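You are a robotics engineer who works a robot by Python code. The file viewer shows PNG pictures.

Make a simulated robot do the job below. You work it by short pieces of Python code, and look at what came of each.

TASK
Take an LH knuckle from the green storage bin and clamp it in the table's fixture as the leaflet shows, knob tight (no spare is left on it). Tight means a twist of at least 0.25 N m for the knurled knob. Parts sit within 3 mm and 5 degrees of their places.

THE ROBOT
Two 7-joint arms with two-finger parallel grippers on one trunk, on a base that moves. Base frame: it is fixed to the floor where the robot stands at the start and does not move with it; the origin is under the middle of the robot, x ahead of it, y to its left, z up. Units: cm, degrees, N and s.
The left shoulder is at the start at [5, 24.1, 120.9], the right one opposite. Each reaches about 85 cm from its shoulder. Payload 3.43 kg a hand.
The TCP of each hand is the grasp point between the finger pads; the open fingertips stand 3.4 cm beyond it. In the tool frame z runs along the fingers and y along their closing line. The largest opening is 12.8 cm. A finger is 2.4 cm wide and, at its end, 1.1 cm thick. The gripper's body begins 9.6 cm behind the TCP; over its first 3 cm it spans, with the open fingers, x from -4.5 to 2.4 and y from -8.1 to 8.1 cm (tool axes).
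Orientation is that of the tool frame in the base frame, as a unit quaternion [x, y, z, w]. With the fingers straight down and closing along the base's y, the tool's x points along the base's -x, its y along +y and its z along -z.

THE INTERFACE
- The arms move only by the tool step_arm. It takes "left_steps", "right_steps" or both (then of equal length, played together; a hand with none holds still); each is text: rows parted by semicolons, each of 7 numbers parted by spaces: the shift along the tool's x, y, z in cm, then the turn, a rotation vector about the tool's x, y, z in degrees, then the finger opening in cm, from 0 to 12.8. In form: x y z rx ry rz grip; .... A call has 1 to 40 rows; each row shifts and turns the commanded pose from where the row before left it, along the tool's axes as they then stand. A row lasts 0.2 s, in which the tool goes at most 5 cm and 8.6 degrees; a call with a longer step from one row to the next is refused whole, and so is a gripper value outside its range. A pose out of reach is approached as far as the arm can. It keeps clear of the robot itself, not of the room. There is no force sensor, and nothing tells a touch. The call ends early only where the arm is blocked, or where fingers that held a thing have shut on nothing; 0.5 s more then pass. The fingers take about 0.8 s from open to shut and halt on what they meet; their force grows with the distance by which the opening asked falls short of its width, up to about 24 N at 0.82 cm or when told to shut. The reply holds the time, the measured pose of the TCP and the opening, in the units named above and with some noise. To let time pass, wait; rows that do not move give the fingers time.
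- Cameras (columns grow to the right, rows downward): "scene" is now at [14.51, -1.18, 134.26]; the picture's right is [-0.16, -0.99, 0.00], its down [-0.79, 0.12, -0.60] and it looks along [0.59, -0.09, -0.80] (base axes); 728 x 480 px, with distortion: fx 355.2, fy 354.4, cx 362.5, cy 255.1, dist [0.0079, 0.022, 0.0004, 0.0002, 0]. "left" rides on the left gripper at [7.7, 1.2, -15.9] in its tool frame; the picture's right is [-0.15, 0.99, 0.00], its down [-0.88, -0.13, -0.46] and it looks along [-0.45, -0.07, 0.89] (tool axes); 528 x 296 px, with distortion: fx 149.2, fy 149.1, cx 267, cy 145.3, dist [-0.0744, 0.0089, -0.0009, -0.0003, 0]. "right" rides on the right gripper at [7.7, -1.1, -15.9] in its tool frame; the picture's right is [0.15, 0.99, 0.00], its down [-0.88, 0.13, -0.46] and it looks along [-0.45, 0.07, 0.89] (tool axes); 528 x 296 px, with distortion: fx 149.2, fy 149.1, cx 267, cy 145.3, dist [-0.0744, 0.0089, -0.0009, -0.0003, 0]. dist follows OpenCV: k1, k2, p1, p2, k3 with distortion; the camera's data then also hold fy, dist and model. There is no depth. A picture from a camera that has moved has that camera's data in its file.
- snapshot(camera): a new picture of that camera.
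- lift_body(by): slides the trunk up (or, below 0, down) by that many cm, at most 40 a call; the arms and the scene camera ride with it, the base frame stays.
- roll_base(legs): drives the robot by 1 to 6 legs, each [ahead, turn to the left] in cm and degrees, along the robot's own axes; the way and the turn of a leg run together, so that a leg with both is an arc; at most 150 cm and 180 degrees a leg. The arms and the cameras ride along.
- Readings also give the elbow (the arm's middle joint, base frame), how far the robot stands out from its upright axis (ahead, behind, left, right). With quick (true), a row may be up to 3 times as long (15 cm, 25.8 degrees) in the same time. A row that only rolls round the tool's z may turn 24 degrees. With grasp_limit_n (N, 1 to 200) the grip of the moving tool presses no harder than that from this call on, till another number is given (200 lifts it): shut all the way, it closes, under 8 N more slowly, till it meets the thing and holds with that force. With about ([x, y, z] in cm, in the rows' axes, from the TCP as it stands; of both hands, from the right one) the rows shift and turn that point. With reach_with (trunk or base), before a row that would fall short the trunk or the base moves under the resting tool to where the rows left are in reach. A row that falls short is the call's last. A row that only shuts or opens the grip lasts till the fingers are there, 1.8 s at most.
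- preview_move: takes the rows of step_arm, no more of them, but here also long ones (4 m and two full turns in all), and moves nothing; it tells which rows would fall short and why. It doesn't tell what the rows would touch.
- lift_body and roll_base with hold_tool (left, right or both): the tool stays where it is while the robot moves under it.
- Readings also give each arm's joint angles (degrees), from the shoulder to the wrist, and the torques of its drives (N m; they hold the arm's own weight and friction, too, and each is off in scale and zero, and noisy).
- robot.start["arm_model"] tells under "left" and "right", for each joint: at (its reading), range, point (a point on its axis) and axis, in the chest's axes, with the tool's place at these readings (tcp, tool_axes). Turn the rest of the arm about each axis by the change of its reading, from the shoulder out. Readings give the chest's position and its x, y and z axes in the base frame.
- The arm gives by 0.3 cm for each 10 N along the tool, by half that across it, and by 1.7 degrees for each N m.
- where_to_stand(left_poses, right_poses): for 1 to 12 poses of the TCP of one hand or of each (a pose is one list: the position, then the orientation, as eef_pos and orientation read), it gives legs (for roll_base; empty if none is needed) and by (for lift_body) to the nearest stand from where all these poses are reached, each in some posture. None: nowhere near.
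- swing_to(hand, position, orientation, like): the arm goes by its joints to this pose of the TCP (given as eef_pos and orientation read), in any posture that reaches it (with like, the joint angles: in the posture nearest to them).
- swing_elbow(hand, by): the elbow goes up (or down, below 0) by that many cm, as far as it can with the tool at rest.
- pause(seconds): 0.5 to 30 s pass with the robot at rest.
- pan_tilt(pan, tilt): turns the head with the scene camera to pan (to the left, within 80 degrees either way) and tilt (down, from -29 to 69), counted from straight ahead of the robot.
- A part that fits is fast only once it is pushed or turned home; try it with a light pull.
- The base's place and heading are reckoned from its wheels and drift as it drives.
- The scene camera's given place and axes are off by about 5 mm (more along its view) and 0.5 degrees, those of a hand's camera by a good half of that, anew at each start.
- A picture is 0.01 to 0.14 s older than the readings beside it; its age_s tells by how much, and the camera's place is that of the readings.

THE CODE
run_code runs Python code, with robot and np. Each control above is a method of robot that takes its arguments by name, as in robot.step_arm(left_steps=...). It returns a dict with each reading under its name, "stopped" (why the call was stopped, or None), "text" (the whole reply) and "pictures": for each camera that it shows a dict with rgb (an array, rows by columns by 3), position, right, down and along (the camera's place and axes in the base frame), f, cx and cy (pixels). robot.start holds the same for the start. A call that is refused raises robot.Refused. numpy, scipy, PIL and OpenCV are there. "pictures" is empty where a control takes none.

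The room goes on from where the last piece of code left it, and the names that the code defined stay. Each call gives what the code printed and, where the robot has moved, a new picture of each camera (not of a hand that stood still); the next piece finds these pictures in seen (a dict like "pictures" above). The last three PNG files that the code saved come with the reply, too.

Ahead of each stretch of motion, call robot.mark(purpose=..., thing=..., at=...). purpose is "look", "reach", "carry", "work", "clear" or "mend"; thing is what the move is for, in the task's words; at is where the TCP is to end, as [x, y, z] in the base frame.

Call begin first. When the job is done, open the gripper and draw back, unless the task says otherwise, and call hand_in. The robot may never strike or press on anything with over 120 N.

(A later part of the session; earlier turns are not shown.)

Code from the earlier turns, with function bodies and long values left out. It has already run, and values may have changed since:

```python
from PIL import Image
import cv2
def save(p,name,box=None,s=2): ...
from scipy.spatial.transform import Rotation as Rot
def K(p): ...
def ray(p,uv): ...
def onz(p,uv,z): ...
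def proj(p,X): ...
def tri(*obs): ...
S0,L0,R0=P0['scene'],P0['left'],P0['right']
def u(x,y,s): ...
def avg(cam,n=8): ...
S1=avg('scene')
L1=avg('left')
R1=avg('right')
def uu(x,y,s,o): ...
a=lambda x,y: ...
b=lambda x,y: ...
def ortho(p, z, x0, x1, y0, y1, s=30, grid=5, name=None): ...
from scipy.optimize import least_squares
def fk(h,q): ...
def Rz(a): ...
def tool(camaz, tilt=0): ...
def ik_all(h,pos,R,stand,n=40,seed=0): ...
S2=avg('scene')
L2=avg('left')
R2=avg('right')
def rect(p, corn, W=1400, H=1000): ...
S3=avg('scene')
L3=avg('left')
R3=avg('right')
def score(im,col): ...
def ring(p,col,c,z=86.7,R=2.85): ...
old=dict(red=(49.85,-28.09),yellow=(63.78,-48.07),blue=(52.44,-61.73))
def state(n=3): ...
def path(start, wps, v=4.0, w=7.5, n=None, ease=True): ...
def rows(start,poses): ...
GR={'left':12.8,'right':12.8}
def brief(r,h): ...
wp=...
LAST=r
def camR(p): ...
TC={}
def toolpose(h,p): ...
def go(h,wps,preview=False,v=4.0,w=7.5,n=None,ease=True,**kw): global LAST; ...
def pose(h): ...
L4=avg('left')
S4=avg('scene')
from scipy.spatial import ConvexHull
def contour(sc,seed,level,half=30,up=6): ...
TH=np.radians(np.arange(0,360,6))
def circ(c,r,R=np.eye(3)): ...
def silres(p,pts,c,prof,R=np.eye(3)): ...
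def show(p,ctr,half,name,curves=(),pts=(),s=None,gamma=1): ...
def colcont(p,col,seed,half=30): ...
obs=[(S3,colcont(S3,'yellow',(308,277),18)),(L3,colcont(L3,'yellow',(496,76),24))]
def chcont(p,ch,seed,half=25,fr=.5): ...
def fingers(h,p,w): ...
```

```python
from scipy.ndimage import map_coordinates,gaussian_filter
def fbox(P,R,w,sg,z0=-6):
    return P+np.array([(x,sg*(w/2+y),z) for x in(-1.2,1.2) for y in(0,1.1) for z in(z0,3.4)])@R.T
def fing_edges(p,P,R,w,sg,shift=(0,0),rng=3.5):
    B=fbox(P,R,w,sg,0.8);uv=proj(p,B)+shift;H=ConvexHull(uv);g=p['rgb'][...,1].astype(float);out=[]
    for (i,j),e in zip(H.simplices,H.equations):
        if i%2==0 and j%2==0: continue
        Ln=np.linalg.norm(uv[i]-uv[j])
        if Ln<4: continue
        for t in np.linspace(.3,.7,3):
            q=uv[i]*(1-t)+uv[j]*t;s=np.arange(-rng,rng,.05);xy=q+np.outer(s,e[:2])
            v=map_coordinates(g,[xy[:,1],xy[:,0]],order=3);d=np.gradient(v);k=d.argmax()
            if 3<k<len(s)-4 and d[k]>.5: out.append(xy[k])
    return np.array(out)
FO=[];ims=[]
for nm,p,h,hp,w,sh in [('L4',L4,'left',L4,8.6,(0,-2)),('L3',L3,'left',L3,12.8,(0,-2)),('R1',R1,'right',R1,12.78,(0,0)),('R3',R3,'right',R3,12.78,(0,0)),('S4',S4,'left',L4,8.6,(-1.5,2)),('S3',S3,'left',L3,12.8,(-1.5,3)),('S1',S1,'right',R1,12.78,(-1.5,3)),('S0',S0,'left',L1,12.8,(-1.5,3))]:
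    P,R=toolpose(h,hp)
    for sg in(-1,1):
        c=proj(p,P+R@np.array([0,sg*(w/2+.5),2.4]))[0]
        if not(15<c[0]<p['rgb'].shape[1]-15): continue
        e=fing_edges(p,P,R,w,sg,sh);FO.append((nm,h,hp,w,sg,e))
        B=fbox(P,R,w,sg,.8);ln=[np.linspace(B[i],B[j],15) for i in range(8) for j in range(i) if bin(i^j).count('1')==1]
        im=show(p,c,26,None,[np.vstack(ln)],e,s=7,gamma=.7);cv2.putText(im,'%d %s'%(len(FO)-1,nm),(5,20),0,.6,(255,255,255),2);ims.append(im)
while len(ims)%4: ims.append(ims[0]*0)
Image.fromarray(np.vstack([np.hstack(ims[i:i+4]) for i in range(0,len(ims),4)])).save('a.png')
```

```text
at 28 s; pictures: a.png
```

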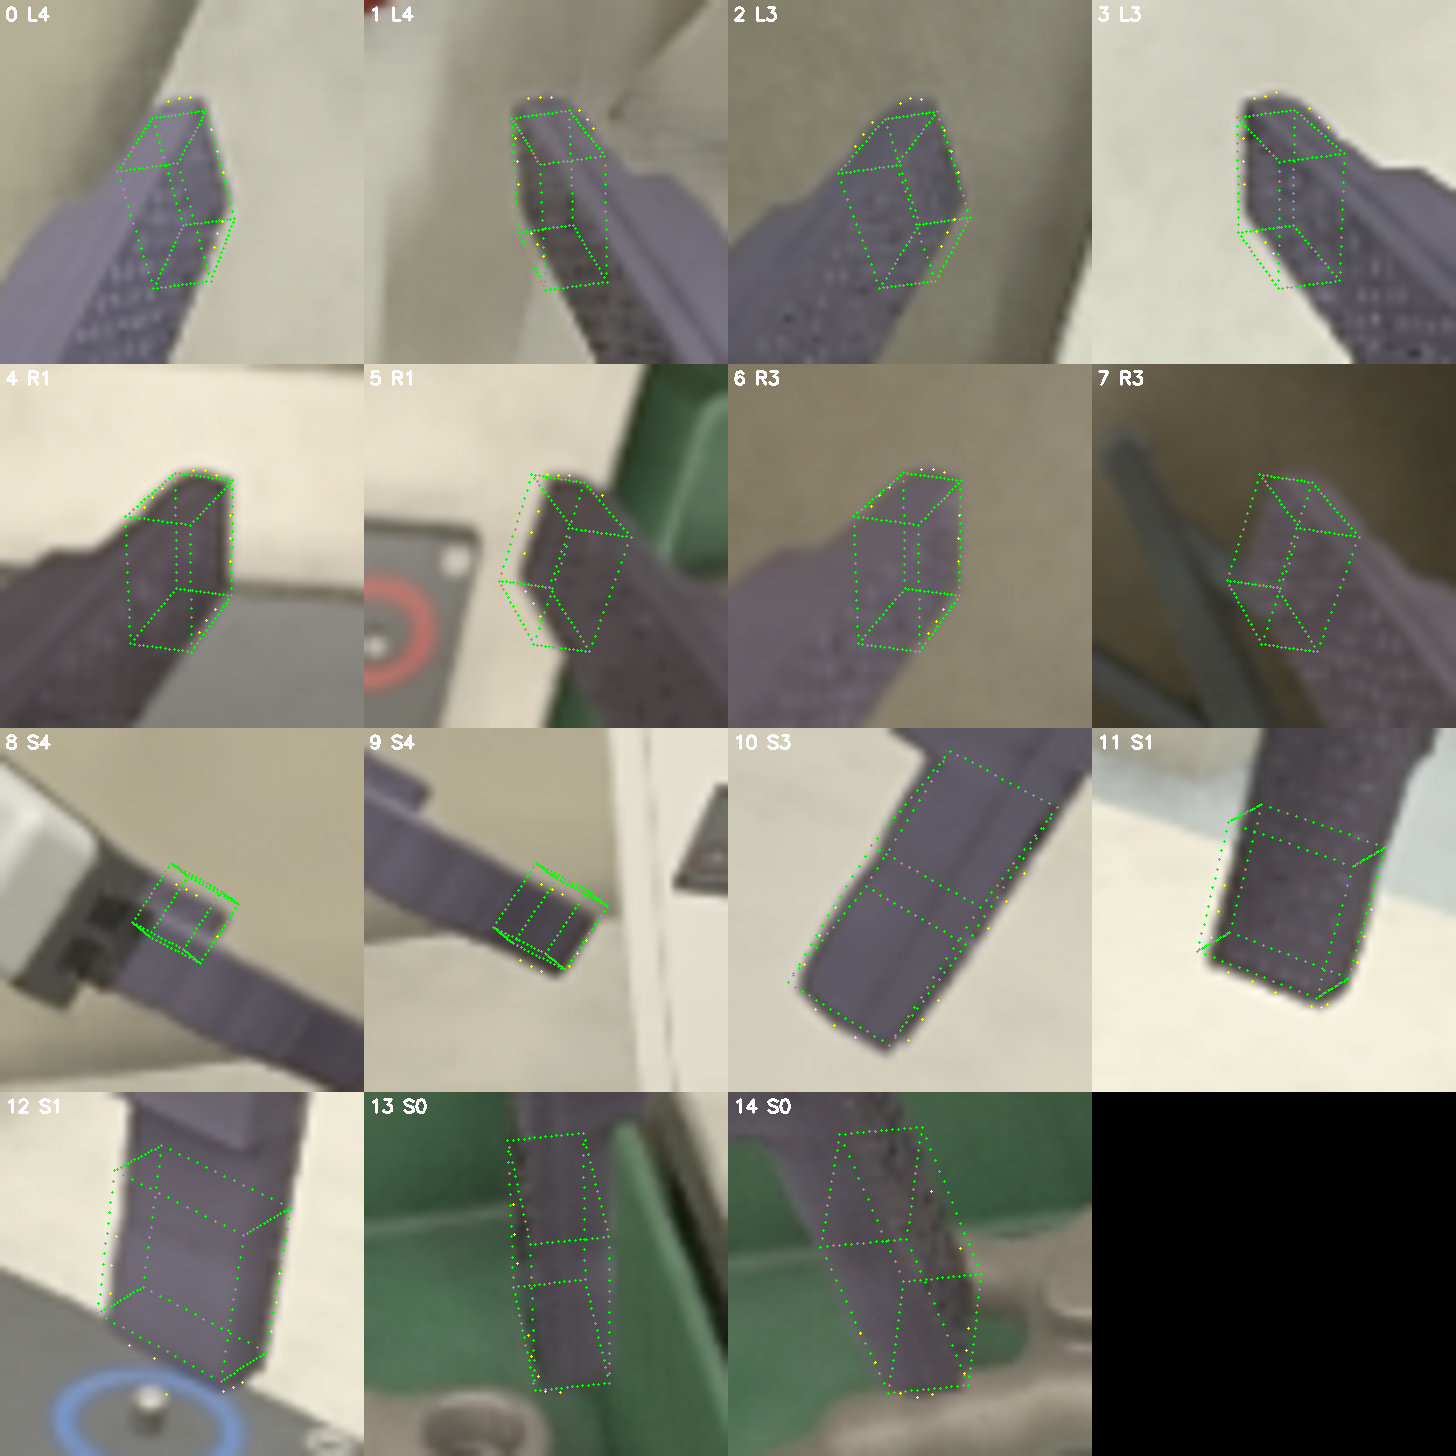

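```python
from scipy.sparse import lil_matrix
def proj(p,X):
    P=np.atleast_2d(np.array(X,float))-p['position'];zc=P@p['along'];xc=P@p['right']/zc;yc=P@p['down']/zc
    k1,k2,a1,a2,_=p['dist'];r2=xc*xc+yc*yc;f=1+k1*r2+k2*r2*r2
    return np.stack([(xc*f+2*a1*xc*yc+a2*(r2+2*xc*xc))*p['f']+p['cx'],(yc*f+a1*(r2+2*yc*yc)+2*a2*xc*yc)*p['fy']+p['cy']],1)
PAR={};PRI={};PIC={};OBS=[]
def par(n,v,sig=None):
    PAR[n]=np.array(v,float)
    if sig is not None: PRI[n]=(np.array(v,float),np.ones(len(v))*np.array(sig,float))
par('scene',[0]*6,[.4,.4,.6,.4,.4,.4]);par('left',[0]*6,[.22,.22,.35,.22,.22,.22]);par('right',[0]*6,[.22,.22,.35,.22,.22,.22])
par('st0',[0,0,0],1e-3);par('st1',[0,0,0],3);par('st2',[0,0,0],3)
par('zp',[87]);par('zt',[85.3]);par('Rr',[2.77])
for k,v_ in old.items(): par('ring'+k,v_)
def rv(w): return cv2.Rodrigues(np.radians(np.array(w,float)))[0]
def fix(p,cam,Q=None,e=None):
    Q=Q or PAR;c=Q[cam];M=p.get('M');M=camR(p) if M is None else M;o=np.array(p['position'],float)+M@c[:3];M=M@rv(c[3:])
    if e is not None: o=o+e[:3];M=rv(e[3:])@M
    q=dict(p);q.pop('M',None);q.update(position=o,right=M[:,0],down=M[:,1],along=M[:,2]);return q
def addpic(n,p,cam,st):
    p=dict(p);p['M']=camR(p);PIC[n]=(p,cam,st);par('e'+n,[0]*6,[.05]*3+[.04]*3)
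C0=np.array([55,-45,0.])
def w2s(X,st,Q=None):
    s=(Q or PAR)[st];return (np.array(X,float)-C0)@rv([0,0,s[2]]).T+C0+[s[0],s[1],0]
def s2w(X,st,Q=None):
    s=(Q or PAR)[st];return (np.array(X,float)-C0-[s[0],s[1],0])@rv([0,0,s[2]])+C0
def pic(n,Q=None):
    Q=Q or PAR;p,cam,st=PIC[n];return fix(p,cam,Q,Q['e'+n])
def ob(n,label,deps,fn): OBS.append((n,label,[PIC[n][1],PIC[n][2],'e'+n]+deps,fn))
def sub(pts,n): return pts[np.linspace(0,len(pts)-1,n,endpoint=False).astype(int)]
def o_ring(n,col,sig=.25):
    p=pic(n);st=PIC[n][2];c=w2s([*PAR['ring'+col],PAR['zp'][0]],st);q=ring(p,col,c,c[2],2.77)
    if q[2]<36 or q[3]>.045: print('skip',n,col,q[1:]);return
    pts=proj(p,circ(q[0],q[1])[::5]);sg=sig*max(1,q[3]/.012)
    def fn(Q,p):
        c=w2s([*Q['ring'+col],Q['zp'][0]],st,Q);a=proj(p,circ(c,Q['Rr'][0])[::5]);t=np.roll(a,-1,0)-np.roll(a,1,0);t/=np.linalg.norm(t,axis=1)[:,None]
        d=pts-a;return (d[:,0]*t[:,1]-d[:,1]*t[:,0])/sg
    ob(n,'ring'+col,['ring'+col,'zp','Rr'],fn)
def o_cyl(n,name,pts,sig=.5):
    st=PIC[n][2];pts=sub(pts,16)
    ob(n,name,[name,'zt'],lambda Q,p:silres(p,pts,w2s([*Q[name][:2],Q['zt'][0]],st,Q),[(Q[name][2],0),(Q[name][2],Q[name][3])])/sig)
def o_pt(n,name,uv,init=None,sig=.4):
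    st=PIC[n][2];uv=np.array(uv,float)
    if name not in PAR: par(name,init,30)
    ob(n,name,[name],lambda Q,p:(proj(p,w2s(Q[name],st,Q))[0]-uv)/sig)
par('fw',[0,0],.15)
def o_fing(n,h,hp,w,sg,e,sig=.7):
    P,R=toolpose(h,hp);own=PIC[n][1]==h;p0=PIC[n][0]
    def fn(Q,p):
        if own: p=fix(p0,h,Q)
        E=ConvexHull(proj(p,fbox(P+R[:,2]*Q['fw'][1]*.3,R,w+Q['fw'][0],sg))).equations;return (e@E[:,:2].T+E[:,2]).max(1)/sig
    ob(n,'fing',['fw'],fn)
def solve(verbose=True,iters=6):
    names=list(PAR);off={};k=0
    for n in names: off[n]=k;k+=len(PAR[n])
    for it in range(iters):
        H=np.eye(k)*1e-6;g=np.zeros(k);tot=0;rep=[]
        for n,(m,s) in PRI.items():
            i=np.arange(len(m))+off[n];H[i,i]+=1/s**2;g[i]+=(PAR[n]-m)/s**2
        for n,lab,deps,fn in OBS:
            r0=fn(PAR,pic(n));J=[];idx=[]
            for d in dict.fromkeys(deps):
                for j in range(len(PAR[d])):
                    PAR[d][j]+=1e-4;J.append((fn(PAR,pic(n))-r0)/1e-4);PAR[d][j]-=1e-4;idx.append(off[d]+j)
            J=np.array(J).T;w=1/(1+(r0/1.5)**2);H[np.ix_(idx,idx)]+=J.T@(J*w[:,None]);g[idx]+=J.T@(w*r0);rep.append((round(float(np.sqrt(np.mean(r0**2))),2),n,lab))
        dx=-np.linalg.solve(H,g)
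        for n in names: PAR[n]=PAR[n]+dx[off[n]:off[n]+len(PAR[n])]
    sd=np.sqrt(np.diag(np.linalg.inv(H)))
    for n in names:
        if verbose is True and n[0]!='e' or (verbose is not True and n in verbose): print(n,PAR[n],'+-',sd[off[n]:off[n]+len(PAR[n])].round(2))
    print('worst',sorted(rep)[::-1][:8],'median',np.median([x[0] for x in rep]))
for n,p,cam,st in [('S0',S0,'scene',0),('S1',S1,'scene',0),('L1',L1,'left',0),('R1',R1,'right',0),('S2',S2,'scene',1),('L2',L2,'left',1),('R2',R2,'right',1),('S3',S3,'scene',2),('L3',L3,'left',2),('R3',R3,'right',2),('S4',S4,'scene',2),('L4',L4,'left',2)]: addpic(n,p,cam,'st%d'%st)
for nm,h,hp,w,sg,e in FO:
    if len(e): o_fing(nm,h,hp,w,sg,e,1.2 if nm=='S0' else .7)
for n,cols in dict(S0='ryb',S1='ryb',L1='ryb',R1='r',S2='yb',L2='yb',R2='ryb',S3='yb',L3='yb',R3='yb',S4='yb').items():
    for c_ in cols: o_ring(n,dict(r='red',y='yellow',b='blue')[c_])
par('cred',[100,-75,2.4,1.7]);par('cyellow',[97.5,-46,2.4,2.6]);par('cblue',[72.4,-22.4,2.4,2.6])
for n,sd in (('L4',(273,96)),('S0',(584,77)),('S1',(342,186))): o_cyl(n,'cred',chcont(PIC[n][0],2,sd,16))
for n,sd in (('S3',(308,277)),('S4',(308,277)),('L3',(496,76)),('S0',(486,90)),('S1',(270,215)),('S2',(295,261))): o_cyl(n,'cyellow',chcont(PIC[n][0],2,sd,20))
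for n,sd in (('S4',(168,372)),('S0',(420,162)),('S1',(232,298))): o_cyl(n,'cblue',colcont(PIC[n][0],'blue',sd,26),.8)
for n,uv in (('S0',u(1190,291,2)),('S1',u(730,478,2)),('L1',u(335,533,3)),('S2',u(655,681,2)),('S3',u(556,783,2))): o_pt(n,'studtop',uv,[55.5,-44.3,99.5],.6)
for n,uv in (('S1',u(866,192,2)),('L1',u(6,858,3)),('R1',u(194,763,3)),('S2',uu(1127,52,7,(365,142))),('S3',uu(1280,40,6,(380,172)))): o_pt(n,'lTR',uv,[90,-104,111],.5)
for n,uv in (('S1',uu(110,260,7,(320,85))),('S2',uu(46,220,7,(365,142))),('S3',uu(43,132,6,(380,172)))): o_pt(n,'lTL',uv,[87,-63,111],.5)
for n,uv in (('S0',u(1238,302,2)),('S1',uu(473,1031,7,(320,85))),('S2',u(814,635,2)),('S3',u(812,732,2)),('L3',uu(436,428,5,(300,0))),('L4',u(1315,556,3))): o_pt(n,'scrBR',uv,[68,-64,87],.4)
for n,uv in (('S0',u(1392,441,2)),('S1',u(910,530,2)),('S2',u(940,797,2)),('L3',uu(120,275,5,(300,0)))): o_pt(n,'scrFR',uv,[48,-65,87],.4)
for n,uv in (('S0',u(954,524,2)),('S1',u(640,744,2)),('L1',u(539,355,3)),('R1',u(908,429,3))): o_pt(n,'scrFL',uv,[45,-25,87],.4)
for nm,o in dict(bore=[a(679,328),b(622,634),(R1,uu(366,475,10,(330,115)))],keye=[a(157,657),b(1060,350),(R1,uu(682,346,10,(330,115)))],bossL=[a(446,260),b(833,712),(R1,uu(463,555,10,(330,115)))],bossM=[a(783,110),b(546,866)],bossR=[a(1064,183),b(290,795)]).items():
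    for n,(_,uv) in zip(('S0','L1','R1'),o): o_pt(n,nm,uv,[52,7,81],.3)
solve()
for n in PIC: print(n,PAR['e'+n])
```

```text
skip R2 yellow (np.float64(2.7054449504456852), np.int64(39), np.float64(0.05637090393074665))
scene [ 0.032 -0.027  0.078  0.26  -0.008  0.01 ] +- [0.06 0.06 0.05 0.05 0.06 0.05]
left [ 0.057  0.234 -0.179 -0.359 -0.112  0.083] +- [0.03 0.05 0.07 0.09 0.06 0.05]
right [-0.135 -0.032  0.136 -0.245 -0.024  0.068] +- [0.04 0.06 0.08 0.1  0.07 0.06]
st0 [0. 0. 0.] +- [0. 0. 0.]
st1 [-0.723 -0.976 -0.88 ] +- [0.08 0.09 0.09]
st2 [-0.672 -1.036 -0.804] +- [0.07 0.09 0.08]
zp [86.972] +- [0.09]
zt [85.002] +- [0.1]
Rr [2.784] +- [0.01]
ringred [ 50.178 -28.219] +- [0.06 0.05]
ringyellow [ 64.267 -48.479] +- [0.08 0.08]
ringblue [ 52.739 -61.79 ] +- [0.07 0.1 ]
fw [ 0.16  -0.151] +- [0.03 0.13]
cred [100.978 -74.887   2.452   1.647] +- [0.11 0.13 0.04 0.08]
cyellow [ 98.255 -46.354   2.343   2.548] +- [0.12 0.09 0.02 0.05]
cblue [ 72.805 -22.564   2.398   2.605] +- [0.1  0.06 0.04 0.1 ]
studtop [ 56.026 -44.574  99.556] +- [0.1  0.09 0.11]
lTR [  89.91  -104.519  111.624] +- [0.28 0.3  0.12]
lTL [ 87.271 -62.869 111.574] +- [0.32 0.16 0.15]
scrBR [ 68.314 -63.93   87.217] +- [0.08 0.1  0.08]
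scrFR [ 48.044 -65.322  87.145] +- [0.09 0.12 0.12]
scrFL [ 45.472 -25.037  86.887] +- [0.11 0.08 0.18]
bore [53.097  7.412 81.191] +- [0.14 0.07 0.22]
keye [46.44  23.192 77.454] +- [0.13 0.13 0.25]
bossL [56.959 14.52  80.993] +- [0.17 0.1  0.24]
bossM [61.744  3.913 80.708] +- [0.35 0.07 0.44]
bossR [57.86  -4.914 79.943] +- [0.29 0.07 0.41]
worst [(1.73, 'L1', 'studtop'), (1.71, 'S1', 'fing'), (1.63, 'L1', 'keye'), (1.06, 'R1', 'bossL'), (1.03, 'L1', 'scrFL'), (0.99, 'R1', 'fing'), (0.97, 'S1', 'scrBR'), (0.89, 'R1', 'fing')] median 0.34
S0 [-0.009  0.01  -0.025  0.021  0.02   0.003]
S1 [ 0.019  0.032  0.021 -0.012 -0.007  0.022]
L1 [ 0.019 -0.008  0.013 -0.027 -0.011  0.022]
R1 [-0.013  0.038  0.021  0.018 -0.008 -0.004]
S2 [-0.016 -0.018  0.015 -0.008  0.003 -0.009]
L2 [ 0.035  0.008  0.042  0.011 -0.037 -0.004]
R2 [-0.018  0.011 -0.012  0.004  0.019  0.014]
S3 [ 0.02  -0.018 -0.008 -0.005  0.     0.004]
L3 [ 0.036 -0.016 -0.016 -0.015  0.001 -0.007]
R3 [ 0.011 -0.01   0.01  -0.002 -0.012 -0.01 ]
S4 [-0.004 -0.007 -0.     0.003 -0.012 -0.025]
L4 [ 0.003  0.009 -0.016  0.005 -0.005 -0.007]
at 28 s; pictures: none, as the robot has not moved
```

```python
p=pic('L4');P,R=toolpose('left',L4)
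def onplane(p,uv,P0_,n):
    o,d=ray(p,uv);return o+d*((P0_-o)@n)/(d@n)
for nm,uv in (('rail',(405,650)),('rail',(1220,570)),('railf',(472,572)),('railf',(1142,493)),('hous',(275,850)),('hous',(1398,770)),('housf',(1215,585))):
    print(nm,[(R.T@(onplane(p,u(*uv,3),P+R[:,0]*x,R[:,0])-P)).round(1) for x in(1.2,2.4)])
A=onz(p,u(938,360,3),85.2);B=onz(p,u(1203,410,3),85.2);n_=np.cross(B-A,[0,0,1]);n_/=np.linalg.norm(n_);Cc=onplane(p,u(1249,20,3),A,n_);print(A,B,Cc)
red=w2s([*PAR['cred'][:2],85],'st2');print('red',red)
TL=w2s(PAR['lTL'],'st2');BL=onz(p,u(1218,541,3),85);print(TL,BL)
w_=np.random.dirichlet([.4,.4,.4],3000);wedge=np.vstack([w_@np.array([A,B,Cc]),np.linspace(A,Cc,100)]);edge=np.vstack([np.linspace(BL,TL,60)+[.06*k,-k,0] for k in range(0,12)])
def boxd(X,P,R,lo,hi):
    q=(X-P)@R;return np.linalg.norm(np.maximum(0,np.maximum(np.array(lo)-q,q-np.array(hi))),axis=1).min()
def grasp(c,az,tilt,clear=.25,back=.2):
    R=tool(az,tilt);t=np.radians(tilt);hd=np.array([np.cos(np.radians(az)),np.sin(np.radians(az)),0])
    corner=np.array(c,float)+hd*back+[0,0,clear];return corner-R@np.array([-1.2,0,3.4]),R
sh=np.array([37.15,-37.1,120.85])
for az in(-58,-62,-66,-70):
    for ti in(50,55,60):
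        G,R=grasp(red,az,ti);W=G-23.6*R[:,2]
        print(az,ti,'reach %.1f'%np.linalg.norm(W-sh),'rail %.1f'%boxd(wedge,G,R,[-4.5,-7.5,-12.6],[2.4,7.5,-9.6]),'hous %.1f'%boxd(np.vstack([wedge,edge]),G,R,[-3.5,-7.5,-17],[3,7.5,-12]),'cam %.1f'%boxd(edge,G,R,[4,-2,-20],[10.5,4,-15]),'wrist %.1f'%np.linalg.norm(edge-W,axis=1).min(),W.round(1))
```

```text
rail [array([  1.2,  -7.8, -10.8]), array([  2.4,  -6.1, -11.8])]
rail [array([  1.2,   7.5, -10.8]), array([  2.4,   6.3, -11.8])]
railf [array([ 1.2, -7.8, -8.6]), array([  2.4,  -6.1, -10. ])]
railf [array([ 1.2,  7.6, -8.5]), array([  2.4,   6.4, -10. ])]
hous [array([  1.2,  -7.1, -14.1]), array([  2.4,  -5.6, -14.5])]
hous [array([  1.2,   7.1, -14. ]), array([  2.4,   6. , -14.4])]
housf [array([  1.2,   7.2, -11.1]), array([  2.4,   6. , -12.1])]
[ 89.885 -72.719  85.2  ] [ 72.333 -73.905  85.2  ] [ 84.11  -73.109 105.688]
red [ 99.882 -76.565  85.   ]
[ 86.345 -64.356 111.574] [ 71.061 -65.371  85.   ]
-58 50 reach 59.6 rail 1.0 hous 1.8 cam 5.0 wrist 8.2 [ 89.4 -59.8 103.5]
-58 55 reach 59.0 rail 1.0 hous 1.8 cam 4.6 wrist 9.2 [ 88.6 -58.6 101.7]
-58 60 reach 58.6 rail 1.1 hous 2.0 cam 4.4 wrist 10.2 [ 87.9 -57.4  99.8]
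-62 50 reach 60.4 rail 1.8 hous 2.6 cam 5.4 wrist 9.4 [ 90.6 -59.2 103.5]
-62 55 reach 59.8 rail 1.8 hous 2.7 cam 5.2 wrist 10.5 [ 89.9 -57.8 101.7]
-62 60 reach 59.5 rail 1.9 hous 2.9 cam 5.1 wrist 11.6 [ 89.3 -56.6  99.8]
-66 50 reach 61.3 rail 2.5 hous 3.3 cam 5.9 wrist 10.6 [ 91.9 -58.6 103.5]
-66 55 reach 60.8 rail 2.6 hous 3.5 cam 5.8 wrist 11.8 [ 91.2 -57.2 101.7]
-66 60 reach 60.5 rail 2.7 hous 3.8 cam 5.7 wrist 13.0 [ 90.7 -55.9  99.8]
-70 50 reach 62.2 rail 3.2 hous 4.1 cam 6.5 wrist 11.8 [ 93.1 -58.  103.5]
-70 55 reach 61.8 rail 3.3 hous 4.3 cam 6.4 wrist 13.0 [ 92.6 -56.6 101.7]
-70 60 reach 61.7 rail 3.4 hous 4.8 cam 6.5 wrist 14.3 [ 92.2 -55.3  99.8]
at 28 s; pictures: none, as the robot has not moved
```

```python
G,Rred=grasp(red,-62,53)
wp=[(G-3.2*Rred[:,2]+[0,0,.3],Rred,7.2)]
q=go('left',wp+[(G,Rred,7.2)],preview=True,v=3)
if 'every row' in q['text']:
    go('left',wp,v=3)
    L5=avg('left');print(pose('left'),wp[0][0]);addpic('L5',L5,'left','st2');p=pic('L5')
    sd=proj(p,red+[0,0,1.65])[0]
    show(p,sd,45,'a.png',[circ(red,2.4),circ(red+[0,0,1.65],2.4),circ(red+[0,0,1.65],.6)]+fingers('left',L5,LAST['left_width']))
```

```text
8 rows
every row is in reach
left pos [97.71, -72.67, 90.56] w 7.31 q [74.7, 60.4, -100.7, 48.0, 143.0, -20.2, 129.2] elb [67.86, -38.06, 116.2] tq [12.46, 3.37, 4.01, -0.95, 0.31, 0.75, 0.01] chest [13.9, -45.4, 120.91] stopped: None
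(array([ 97.704, -72.73 ,  90.622]), array([[ 0.28 , -0.884,  0.374],
       [-0.53 , -0.467, -0.707],
       [ 0.8  , -0.   , -0.6  ]])) [ 97.84  -72.725  90.48 ]
a.png origin (221, 81) scale 10
at 30 s; pictures: scene, left, a.png
```

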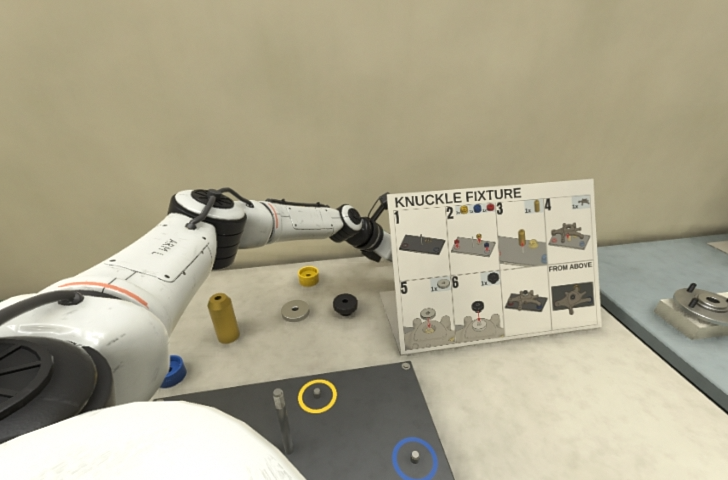

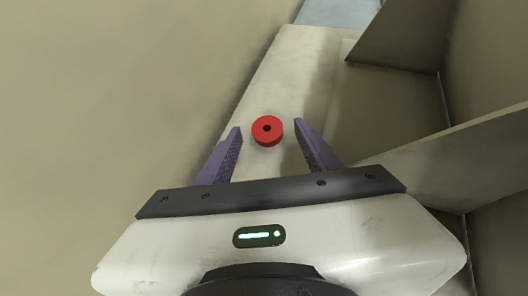

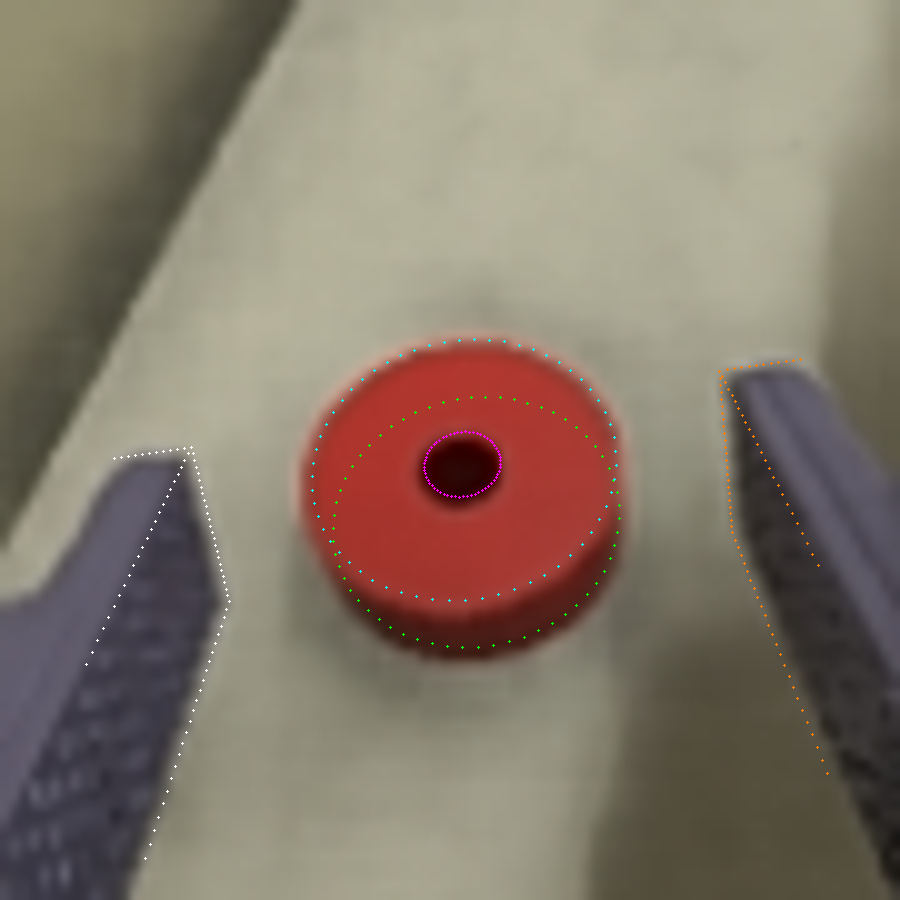

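```python
o_cyl('L5','cred',colcont(L5,'red',sd,24)[:0+10**6] if False else chcont(L5,2,sd+[0,3],22),.4)
solve(['cred','zt','left'],3)
red=w2s([*PAR['cred'][:2],PAR['zt'][0]],'st2');print(red)
G,Rred=grasp(red,-62,53,clear=.25)
go('left',[(G,Rred,7.2)],v=1.5)
print(pose('left')[0],G)
def grip(h,g,**kw):
    global LAST
    r=robot.step_arm(**{h+'_steps':'0 0 0 0 0 0 %g'%g},**kw);GR[h]=g;LAST=r;brief(r,h);return r
L6=avg('left')
grip('left',0)
L7=avg('left');print(pose('left')[0]);p=fix(L7,'left')
sd=proj(p,red+[0,0,1.65])[0]
show(p,sd,45,'a.png',[circ(red,2.5),circ(red+[0,0,1.65],2.5),circ(red+[0,0,1.65],.6)]+fingers('left',L7,LAST['left_width']));
```

```text
left [ 0.048  0.217 -0.167 -0.383 -0.079  0.066] +- [0.03 0.05 0.07 0.09 0.06 0.05]
zt [85.031] +- [0.09]
cred [100.938 -74.761   2.463   1.655] +- [0.1  0.12 0.02 0.07]
worst [(1.76, 'L1', 'studtop'), (1.71, 'S1', 'fing'), (1.52, 'L1', 'keye'), (1.07, 'R1', 'bossL'), (1.02, 'L1', 'scrFL'), (0.98, 'S1', 'scrBR'), (0.97, 'R1', 'fing'), (0.93, 'S4', 'fing')] median 0.34
[ 99.835 -76.429  85.031]
left pos [99.19, -74.82, 88.35] w 7.31 q [67.6, 50.2, -88.5, 30.3, 143.4, -26.9, 121.4] elb [66.8, -42.61, 112.52] tq [14.39, 5.19, 2.88, -0.59, 0.26, 0.65, 0.09] chest [13.9, -45.38, 120.82] stopped: None
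[ 98.929 -74.891  88.277] [ 98.993 -74.846  88.286]
left pos [99.21, -74.89, 88.35] w 4.9 q [67.8, 50.2, -89.1, 30.6, 142.6, -26.4, 122.4] elb [66.78, -42.43, 112.9] tq [13.6, 4.18, 3.15, -1.03, 0.45, 0.44, 0.0] chest [13.89, -45.38, 120.82] stopped: None
[ 99.064 -74.931  88.323]
a.png origin (222, 89) scale 10
at 32 s; pictures: scene, left, a.png
```

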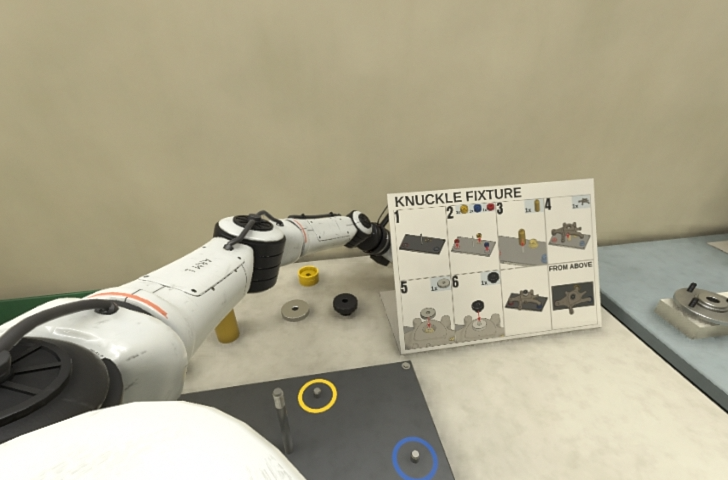

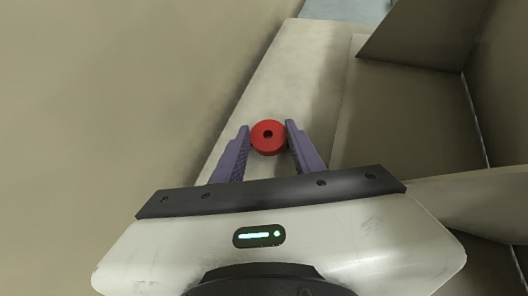

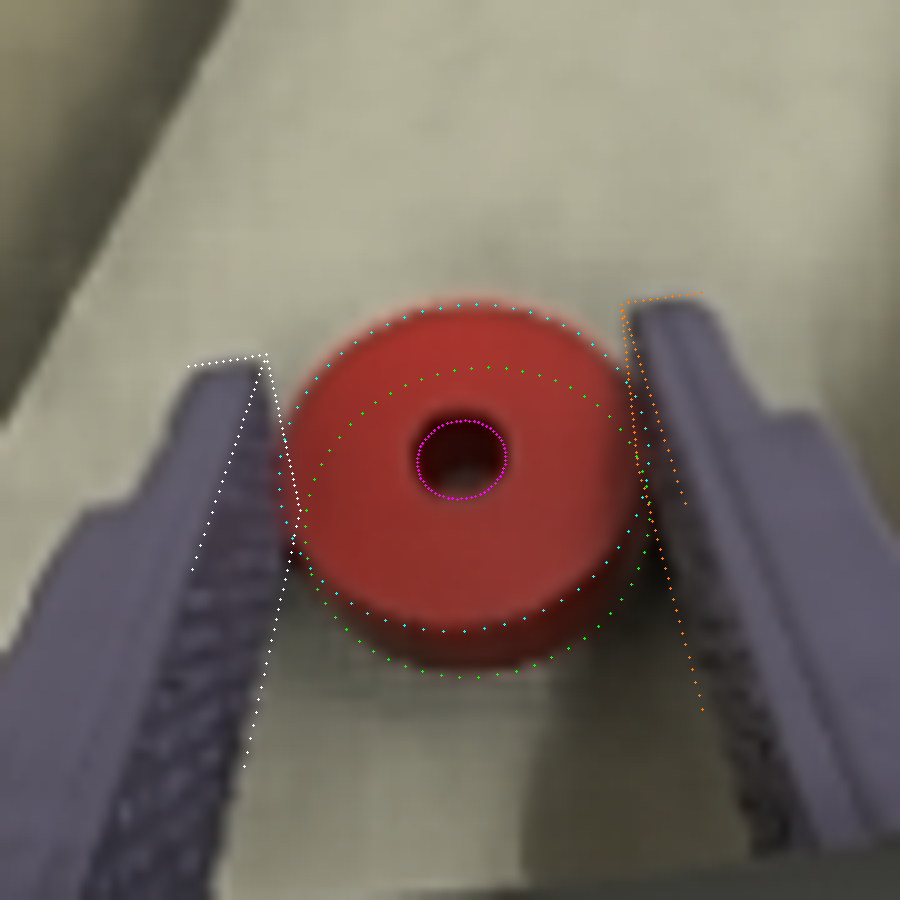

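```python
def dark_centroid(p,uv,rad,ch=0):
    x0,y0=int(uv[0])-rad-2,int(uv[1])-rad-2;s=cv2.resize(p['rgb'][y0:y0+2*rad+5,x0:x0+2*rad+5,ch].astype(np.float32),None,fx=8,fy=8,interpolation=cv2.INTER_CUBIC)
    return s
def edge_circle(p,img,c,r,R=np.eye(3),sign=1,rng=2.0,ang=None,minstep=6):
    # edge points near a projected circle; sign=+1: img rises outward
    a=proj(p,circ(c,r,R));t=np.roll(a,-1,0)-np.roll(a,1,0);n=np.stack([t[:,1],-t[:,0]],1);n/=np.linalg.norm(n,axis=1)[:,None]
    n*=np.sign(((a-a.mean(0))*n).sum(1))[:,None];s=np.arange(-rng,rng,.04);out=[]
    x0,y0=np.maximum(0,a.min(0).astype(int)-10);x1,y1=a.max(0).astype(int)+10;im=img[y0:y1,x0:x1].astype(float)
    for k in range(len(a)):
        if ang is not None and not ang(np.degrees(np.arctan2(-n[k,1],n[k,0]))): continue
        xy=a[k]+np.outer(s,n[k]);v=sign*map_coordinates(im,[xy[:,1]-y0,xy[:,0]-x0],order=3,mode='nearest');d=np.gradient(v)/.04;j=d.argmax()
        if 2<j<len(s)-3 and d[j]>minstep: out.append(xy[j])
    return np.array(out)
def fit_circle(p,img,c,r,R=np.eye(3),sign=1,rng=2.0,ang=None,fixr=False,minstep=6):
    c=np.array(c,float)
    for it in range(3):
        pts=edge_circle(p,img,c,r,R,sign,rng if it==0 else min(rng,1.2),ang,minstep)
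        f=least_squares(lambda v:np.r_[silres(p,pts,c+R[:,:2]@v[:2],[(v[2],0)],R),(v[2]-r)*(1e3 if fixr else 0)],[0,0,r],loss='soft_l1',f_scale=.15)
        c=c+R[:,:2]@f.x[:2];r=f.x[2]
    return c,r,len(pts),np.std(f.fun)
def tcam(h,p):
    q=dict(p);M=TC[h][1];q.pop('M',None);q.update(position=TC[h][0],right=M[:,0],down=M[:,1],along=M[:,2]);return fix(q,h)
p=fix(L7,'left');P,R=toolpose('left',L7)
h1=fit_circle(p,p['rgb'][...,0],red+[0,0,1.7],.62);print(h1,R.T@(h1[0]-P))
h2=fit_circle(p,p['rgb'][...,1],h1[0],2.5,ang=lambda a:35<a<150,fixr=True);print(h2,R.T@(h2[0]-P))
h3=fit_circle(p,p['rgb'][...,0],h1[0],2.5,sign=-1,ang=lambda a:-130<a<-25,fixr=True);print(h3,R.T@(h3[0]-P))
h4=fit_circle(p,p['rgb'][...,1],h1[0]-[0,0,1.7],2.5,ang=lambda a:-125<a<-45,fixr=True);print(h4,R.T@(h4[0]-P))
held=dict(top=R.T@(h1[0]-P),R=R.T,h=1.7)
pinr=w2s([*PAR['ringred'],87],'st2');print(pinr)
stA=(13.9,-45.35,-58.9,120.85)
for az in(-75,-95,-115):
    Rp=tool(az,53);T=pinr+[0,0,1.7]-Rp@held['top']
    print(az)
    for s in ik_all('left',T,Rp,stA,14):
        if s[0][5]<0: print(s)
    wp=[(G-8*Rred[:,2]+[0,0,1.5],Rred,0),(np.array([92,-57,102.]),Rred,0),(np.array([68,-35,105.]),tool((az-62)/2,53),0),(T+[1,1,10],Rp,0),(T+[0,0,0],Rp,0)]
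    go('left',wp,preview=True)
```

```text
(array([ 99.881, -76.488,  86.731]), np.float64(0.6527536822334405), 60, np.float64(0.09516778301659898)) [-0.209  0.026  2.363]
(array([ 99.847, -76.413,  86.731]), np.float64(2.5000027665255113), 21, np.float64(0.11052796389305732)) [-0.259  0.02   2.297]
(array([ 99.875, -76.491,  86.731]), np.float64(2.499994822672428), 18, np.float64(0.20616553616076408)) [-0.209  0.033  2.363]
(array([ 99.864, -76.479,  85.031]), np.float64(2.5000013018279494), 14, np.float64(0.23436317463650494)) [-1.574  0.045  3.376]
[ 49.719 -29.191  87.   ]
-75
(array([ -11.,  100., -126.,  122., -110.,  -90.,  -34.]), array([ 63., -21., 125.]), array([ 44.,  -9., 104.]))
(array([ 130.,   82.,   89.,  122., -107.,  -96.,  -36.]), array([ 65., -23., 122.]), array([ 44.,  -9., 104.]))
(array([ -64.,   98.,  -78.,  122., -106.,  -98.,  -37.]), array([ 65., -23., 122.]), array([ 44.,  -9., 104.]))
24 rows
left hand would fall short: row 23, 24 (row 23: the arm would meet the robot's body; short by 0.9 cm and 0.0 degrees; another posture of the arm reaches the last pose; with reach_with the robot looks for a place from which the rows are in reach)
-95
(array([ -62.,  106.,  -77.,  116., -115.,  -92.,  -36.]), array([ 66., -27., 124.]), array([ 52.,  -9., 104.]))
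(array([ 101.,   72.,  115.,  116., -113.,  -97.,  -38.]), array([ 67., -28., 122.]), array([ 52.,  -9., 105.]))
(array([-63.,  -6.,  77., 116., 111., -99.,  81.]), array([ 22., -14., 106.]), array([ 52.,  -9., 104.]))
24 rows
every row is in reach
-115
(array([ -12.,  113., -105.,  111., -141.,  -71.,  -22.]), array([ 63., -24., 131.]), array([ 58., -11., 104.]))
(array([ -42.,  112.,  -86.,  111., -131.,  -79.,  -31.]), array([ 66., -28., 128.]), array([ 58., -11., 104.]))
(array([  70.,   53.,  129.,  111., -108., -111.,  -48.]), array([ 67., -38., 114.]), array([ 58., -11., 104.]))
24 rows
every row is in reach
at 32 s; pictures: scene
```

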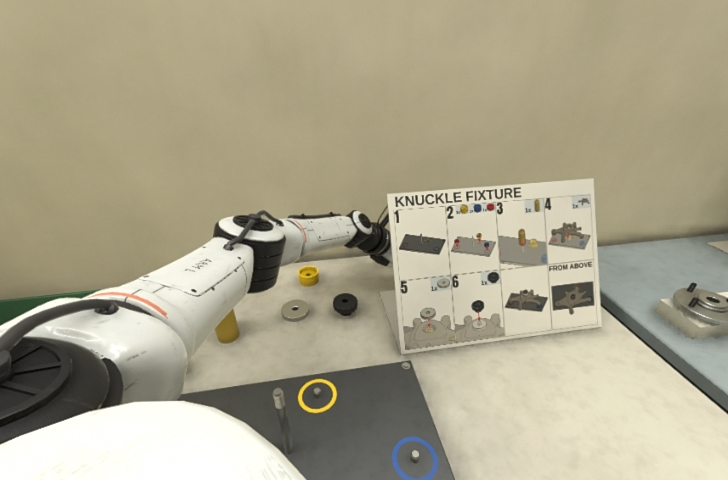

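```python
az=-102;Rp=Rz(az+62)@R;T=pinr+[0,0,1.7]-Rp@held['top']
wp=[(G-8*Rred[:,2]+[0,0,1.5],Rred,0),(np.array([92,-57,102.]),Rred,0),(np.array([68,-35,105.]),tool((az-62)/2,53),0),(T+[.5,.5,9],Rp,0)]
q=go('left',wp+[(T,Rp,0)],preview=True)
if 'every row' in q['text']:
    robot.mark(purpose="carry",thing="red support onto the red pin",at=T.round(1).tolist())
    go('left',wp)
    L8=avg('left');print(pose('left'));save(L8,'a.png',s=3)
```

```text
24 rows
every row is in reach
left pos [50.7, -26.68, 99.09] w 4.9 q [-57.7, 1.8, 94.1, 118.7, 120.2, -115.2, 95.0] elb [26.24, -13.08, 104.4] tq [-9.06, 3.58, 3.77, 2.21, 1.15, 0.13, 0.09] chest [13.9, -45.37, 120.85] stopped: None
(array([ 50.755, -26.849,  99.075]), array([[-0.124, -0.979, -0.159],
       [-0.587,  0.202, -0.784],
       [ 0.8  , -0.004, -0.6  ]]))
at 39 s; pictures: scene, left, a.png
```

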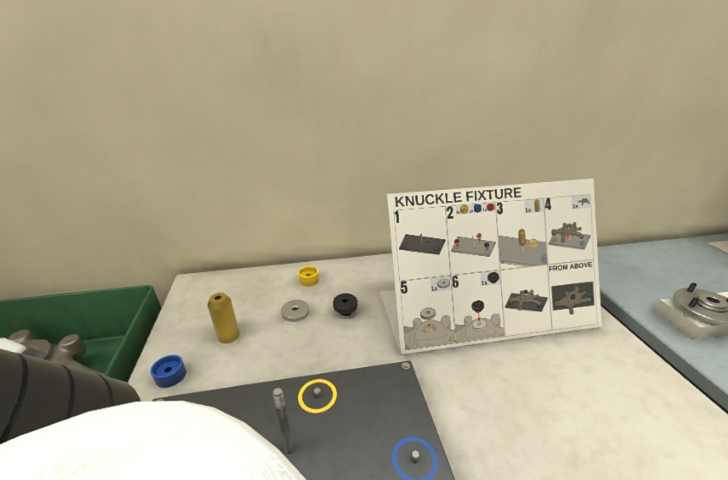

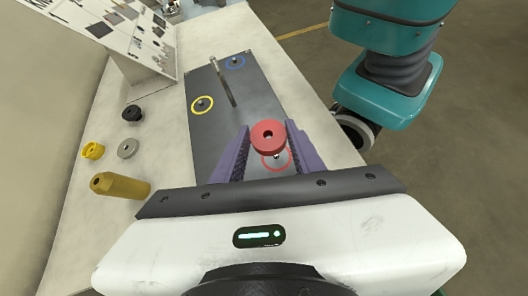

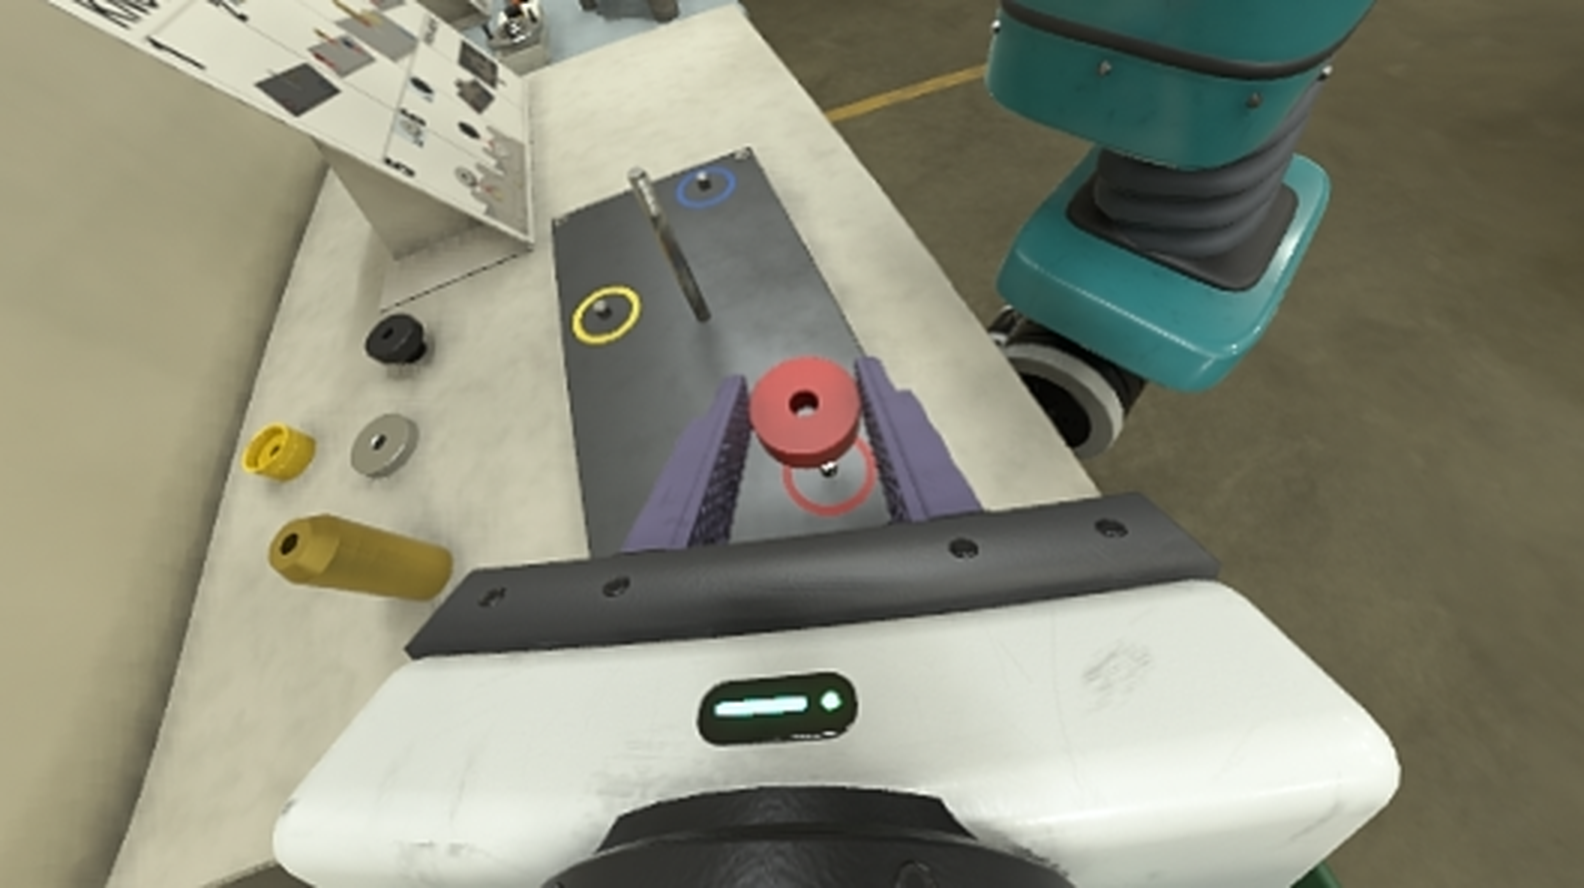

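```python
def ring2(p,col,c,z=87.,R=2.785,ang=None):
    c=np.array(c[:2],float)
    for it in range(4):
        th=np.radians(np.arange(0,360,5));rr=np.linspace(R-.8,R+.8,33)
        P=np.stack([c[0]+np.outer(np.cos(th),rr),c[1]+np.outer(np.sin(th),rr),np.full((len(th),len(rr)),z)],-1)
        uv=proj(p,P.reshape(-1,3)).reshape(len(th),len(rr),2).astype(np.float32)
        s=cv2.remap(score(p['rgb'],col).astype(np.float32),uv[...,0],uv[...,1],cv2.INTER_CUBIC)
        s=s-np.percentile(s,20);mx=s.max(1);ok=(mx>.6*np.percentile(mx,85))&(np.maximum(s[:,0],s[:,-1])<.25*mx)
        if ang is not None:
            d=uv[:,-1]-uv[:,0];ok&=np.array([ang(x) for x in np.degrees(np.arctan2(-d[:,1],d[:,0]))])
        w=np.clip(s-.3*mx[:,None],0,None);rad=(w*rr).sum(1)/(w.sum(1)+1e-9)
        pts=(c+np.stack([np.cos(th),np.sin(th)],1)*rad[:,None])[ok]
        f=least_squares(lambda v:np.r_[np.linalg.norm(pts-v[:2],axis=1)-v[2],(v[2]-R)*1],[*c,R],loss='soft_l1',f_scale=.03);c=f.x[:2]
    return np.r_[c,z],f.x[2],ok.sum(),np.std(f.fun)
addpic('L8',L8,'left','st2');o_ring('L8','yellow');o_ring('L8','blue')
p=pic('L8');q=ring2(p,'red',pinr);print(q)
def o_ringc(n,col,uv,sig=.12):
    st=PIC[n][2];ob(n,'rc'+col,['ring'+col,'zp'],lambda Q,p:(proj(p,w2s([*Q['ring'+col],Q['zp'][0]],st,Q))[0]-uv)/sig)
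o_ringc('L8','red',proj(p,q[0])[0])
o_cyl('L8','cyellow',chcont(L8,2,(93,150),20));o_pt('L8','studtop',u(636,173,3),sig=.6)
solve(['left','scene','zp','zt','studtop','cyellow','eL8'],3)
p=fix(L8,'left');P,R=toolpose('left',L8)
q=ring2(p,'red',pinr);print(q,w2s([*PAR['ringred'],87],'st2'))
top=P+R@held['top'];Rh=R@held['R']
h1=fit_circle(p,p['rgb'][...,0],top,.65,Rh,ang=lambda a:not -150<a<-10);print(h1,R.T@(h1[0]-P),held['top'])
h2=fit_circle(p,p['rgb'][...,0],top,2.5,Rh,sign=-1,ang=lambda a:a>-5 or a<-170);print(h2,R.T@(h2[0]-P))
show(p,(270,145),35,'a.png',[circ(top,2.5,Rh),circ(top-1.7*Rh[:,2],2.5,Rh),circ(top,.65,Rh),circ(q[0],2.785),circ(q[0]+[0,0,1.3],.5)]);
show(pic('S3'),(415,457),14,'b.png',[circ(w2s([*PAR['ringblue'],87+z],'st2'),.5) for z in (0,1.3)]);
```

```text
(array([ 49.76 , -29.237,  87.   ]), np.float64(2.7946674958513382), np.int64(46), np.float64(0.01148460512624133))
scene [ 0.071 -0.029  0.09   0.256 -0.049  0.026] +- [0.05 0.06 0.05 0.05 0.05 0.04]
left [ 0.055  0.227 -0.149 -0.34  -0.092  0.116] +- [0.03 0.04 0.06 0.08 0.04 0.05]
zp [86.974] +- [0.06]
zt [84.993] +- [0.08]
cyellow [ 98.279 -46.323   2.352   2.532] +- [0.1  0.08 0.02 0.05]
studtop [ 55.964 -44.512  99.62 ] +- [0.09 0.07 0.09]
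eL8 [-0.039  0.006  0.007 -0.011  0.    -0.037] +- [0.04 0.04 0.04 0.04 0.04 0.04]
worst [(1.89, 'L1', 'studtop'), (1.73, 'S1', 'fing'), (1.62, 'L8', 'studtop'), (1.53, 'L1', 'keye'), (1.07, 'R1', 'bossL'), (1.07, 'L1', 'scrFL'), (0.97, 'R1', 'fing'), (0.93, 'S3', 'studtop')] median 0.35
(array([ 49.759, -29.249,  87.   ]), np.float64(2.7933364065300967), np.int64(46), np.float64(0.011411354586796265)) [ 49.714 -29.247  87.   ]
(array([ 50.386, -28.533,  97.49 ]), np.float64(0.6664740091399575), 36, np.float64(0.047738271531298455)) [-0.233  0.026  2.331] [-0.209  0.026  2.363]
(array([ 50.367, -28.606,  97.491]), np.float64(2.480601751101569), 28, np.float64(0.6350183896854481)) [-0.188  0.03   2.39 ]
a.png origin (235, 110) scale 12
b.png origin (401, 443) scale 32
at 39 s; pictures: a.png, b.png
```

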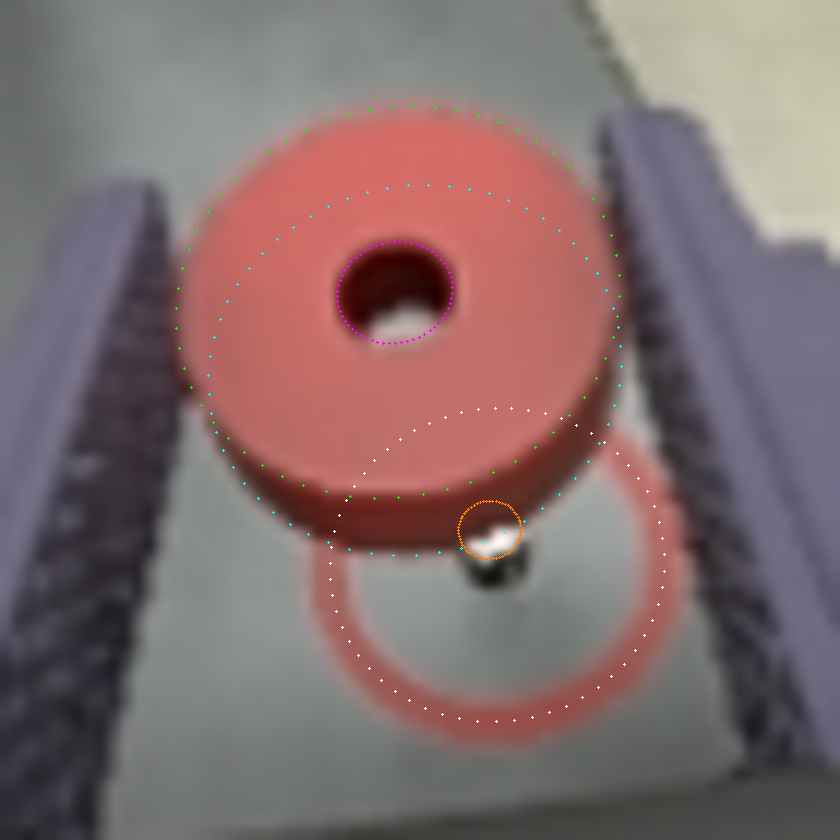

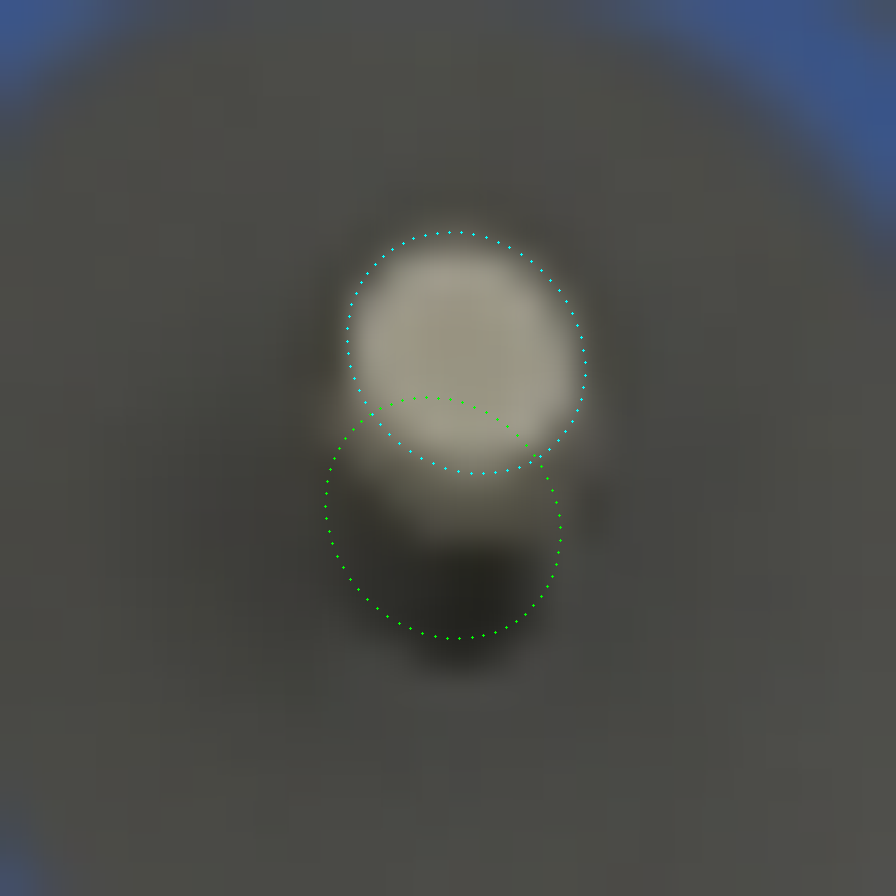

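```python
held['top']=np.array([-.22,.026,2.345]);pinr=np.array([49.74,-29.25,87])
T=pinr+[0,0,1.7]-Rp@held['top']
go('left',[(T+[0,0,1.8],Rp,0)],v=3)
L9=avg('left');p=fix(L9,'left');P,R=toolpose('left',L9);print(P-T,np.degrees(Rot.from_matrix(R@Rp.T).as_rotvec()))
top=P+R@held['top'];Rh=R@held['R'];print('bottom',top-1.7*Rh[:,2])
for col in('yellow','blue'): c_=w2s([*PAR['ring'+col],87],'st2');print(col,ring2(p,col,c_)[0]-c_,ring2(fix(L8,'left'),col,c_)[0]-c_)
show(p,(270,140),30,'a.png',[circ(top,2.5,Rh),circ(top-1.7*Rh[:,2],.65,Rh),circ(top,.65,Rh),circ(pinr,3.15),circ(pinr+[0,0,1.3],.45)]);
```

```text
left pos [50.06, -27.33, 92.18] w 4.9 q [-56.0, -2.3, 83.9, 115.9, 109.5, -110.6, 84.4] elb [24.55, -14.76, 103.3] tq [-8.27, 2.67, 3.56, 2.85, 1.11, -0.03, 0.09] chest [13.91, -45.38, 120.84] stopped: None
[-0.023  0.094  2.058] [ 0.177  0.061 -0.021]
bottom [ 49.713 -29.146  89.053]
yellow [-0.008 -0.068  0.   ] [0.062 0.051 0.   ]
blue [-0.042 -0.015  0.   ] [0.096 0.124 0.   ]
a.png origin (240, 110) scale 15
at 41 s; pictures: scene, left, a.png
```

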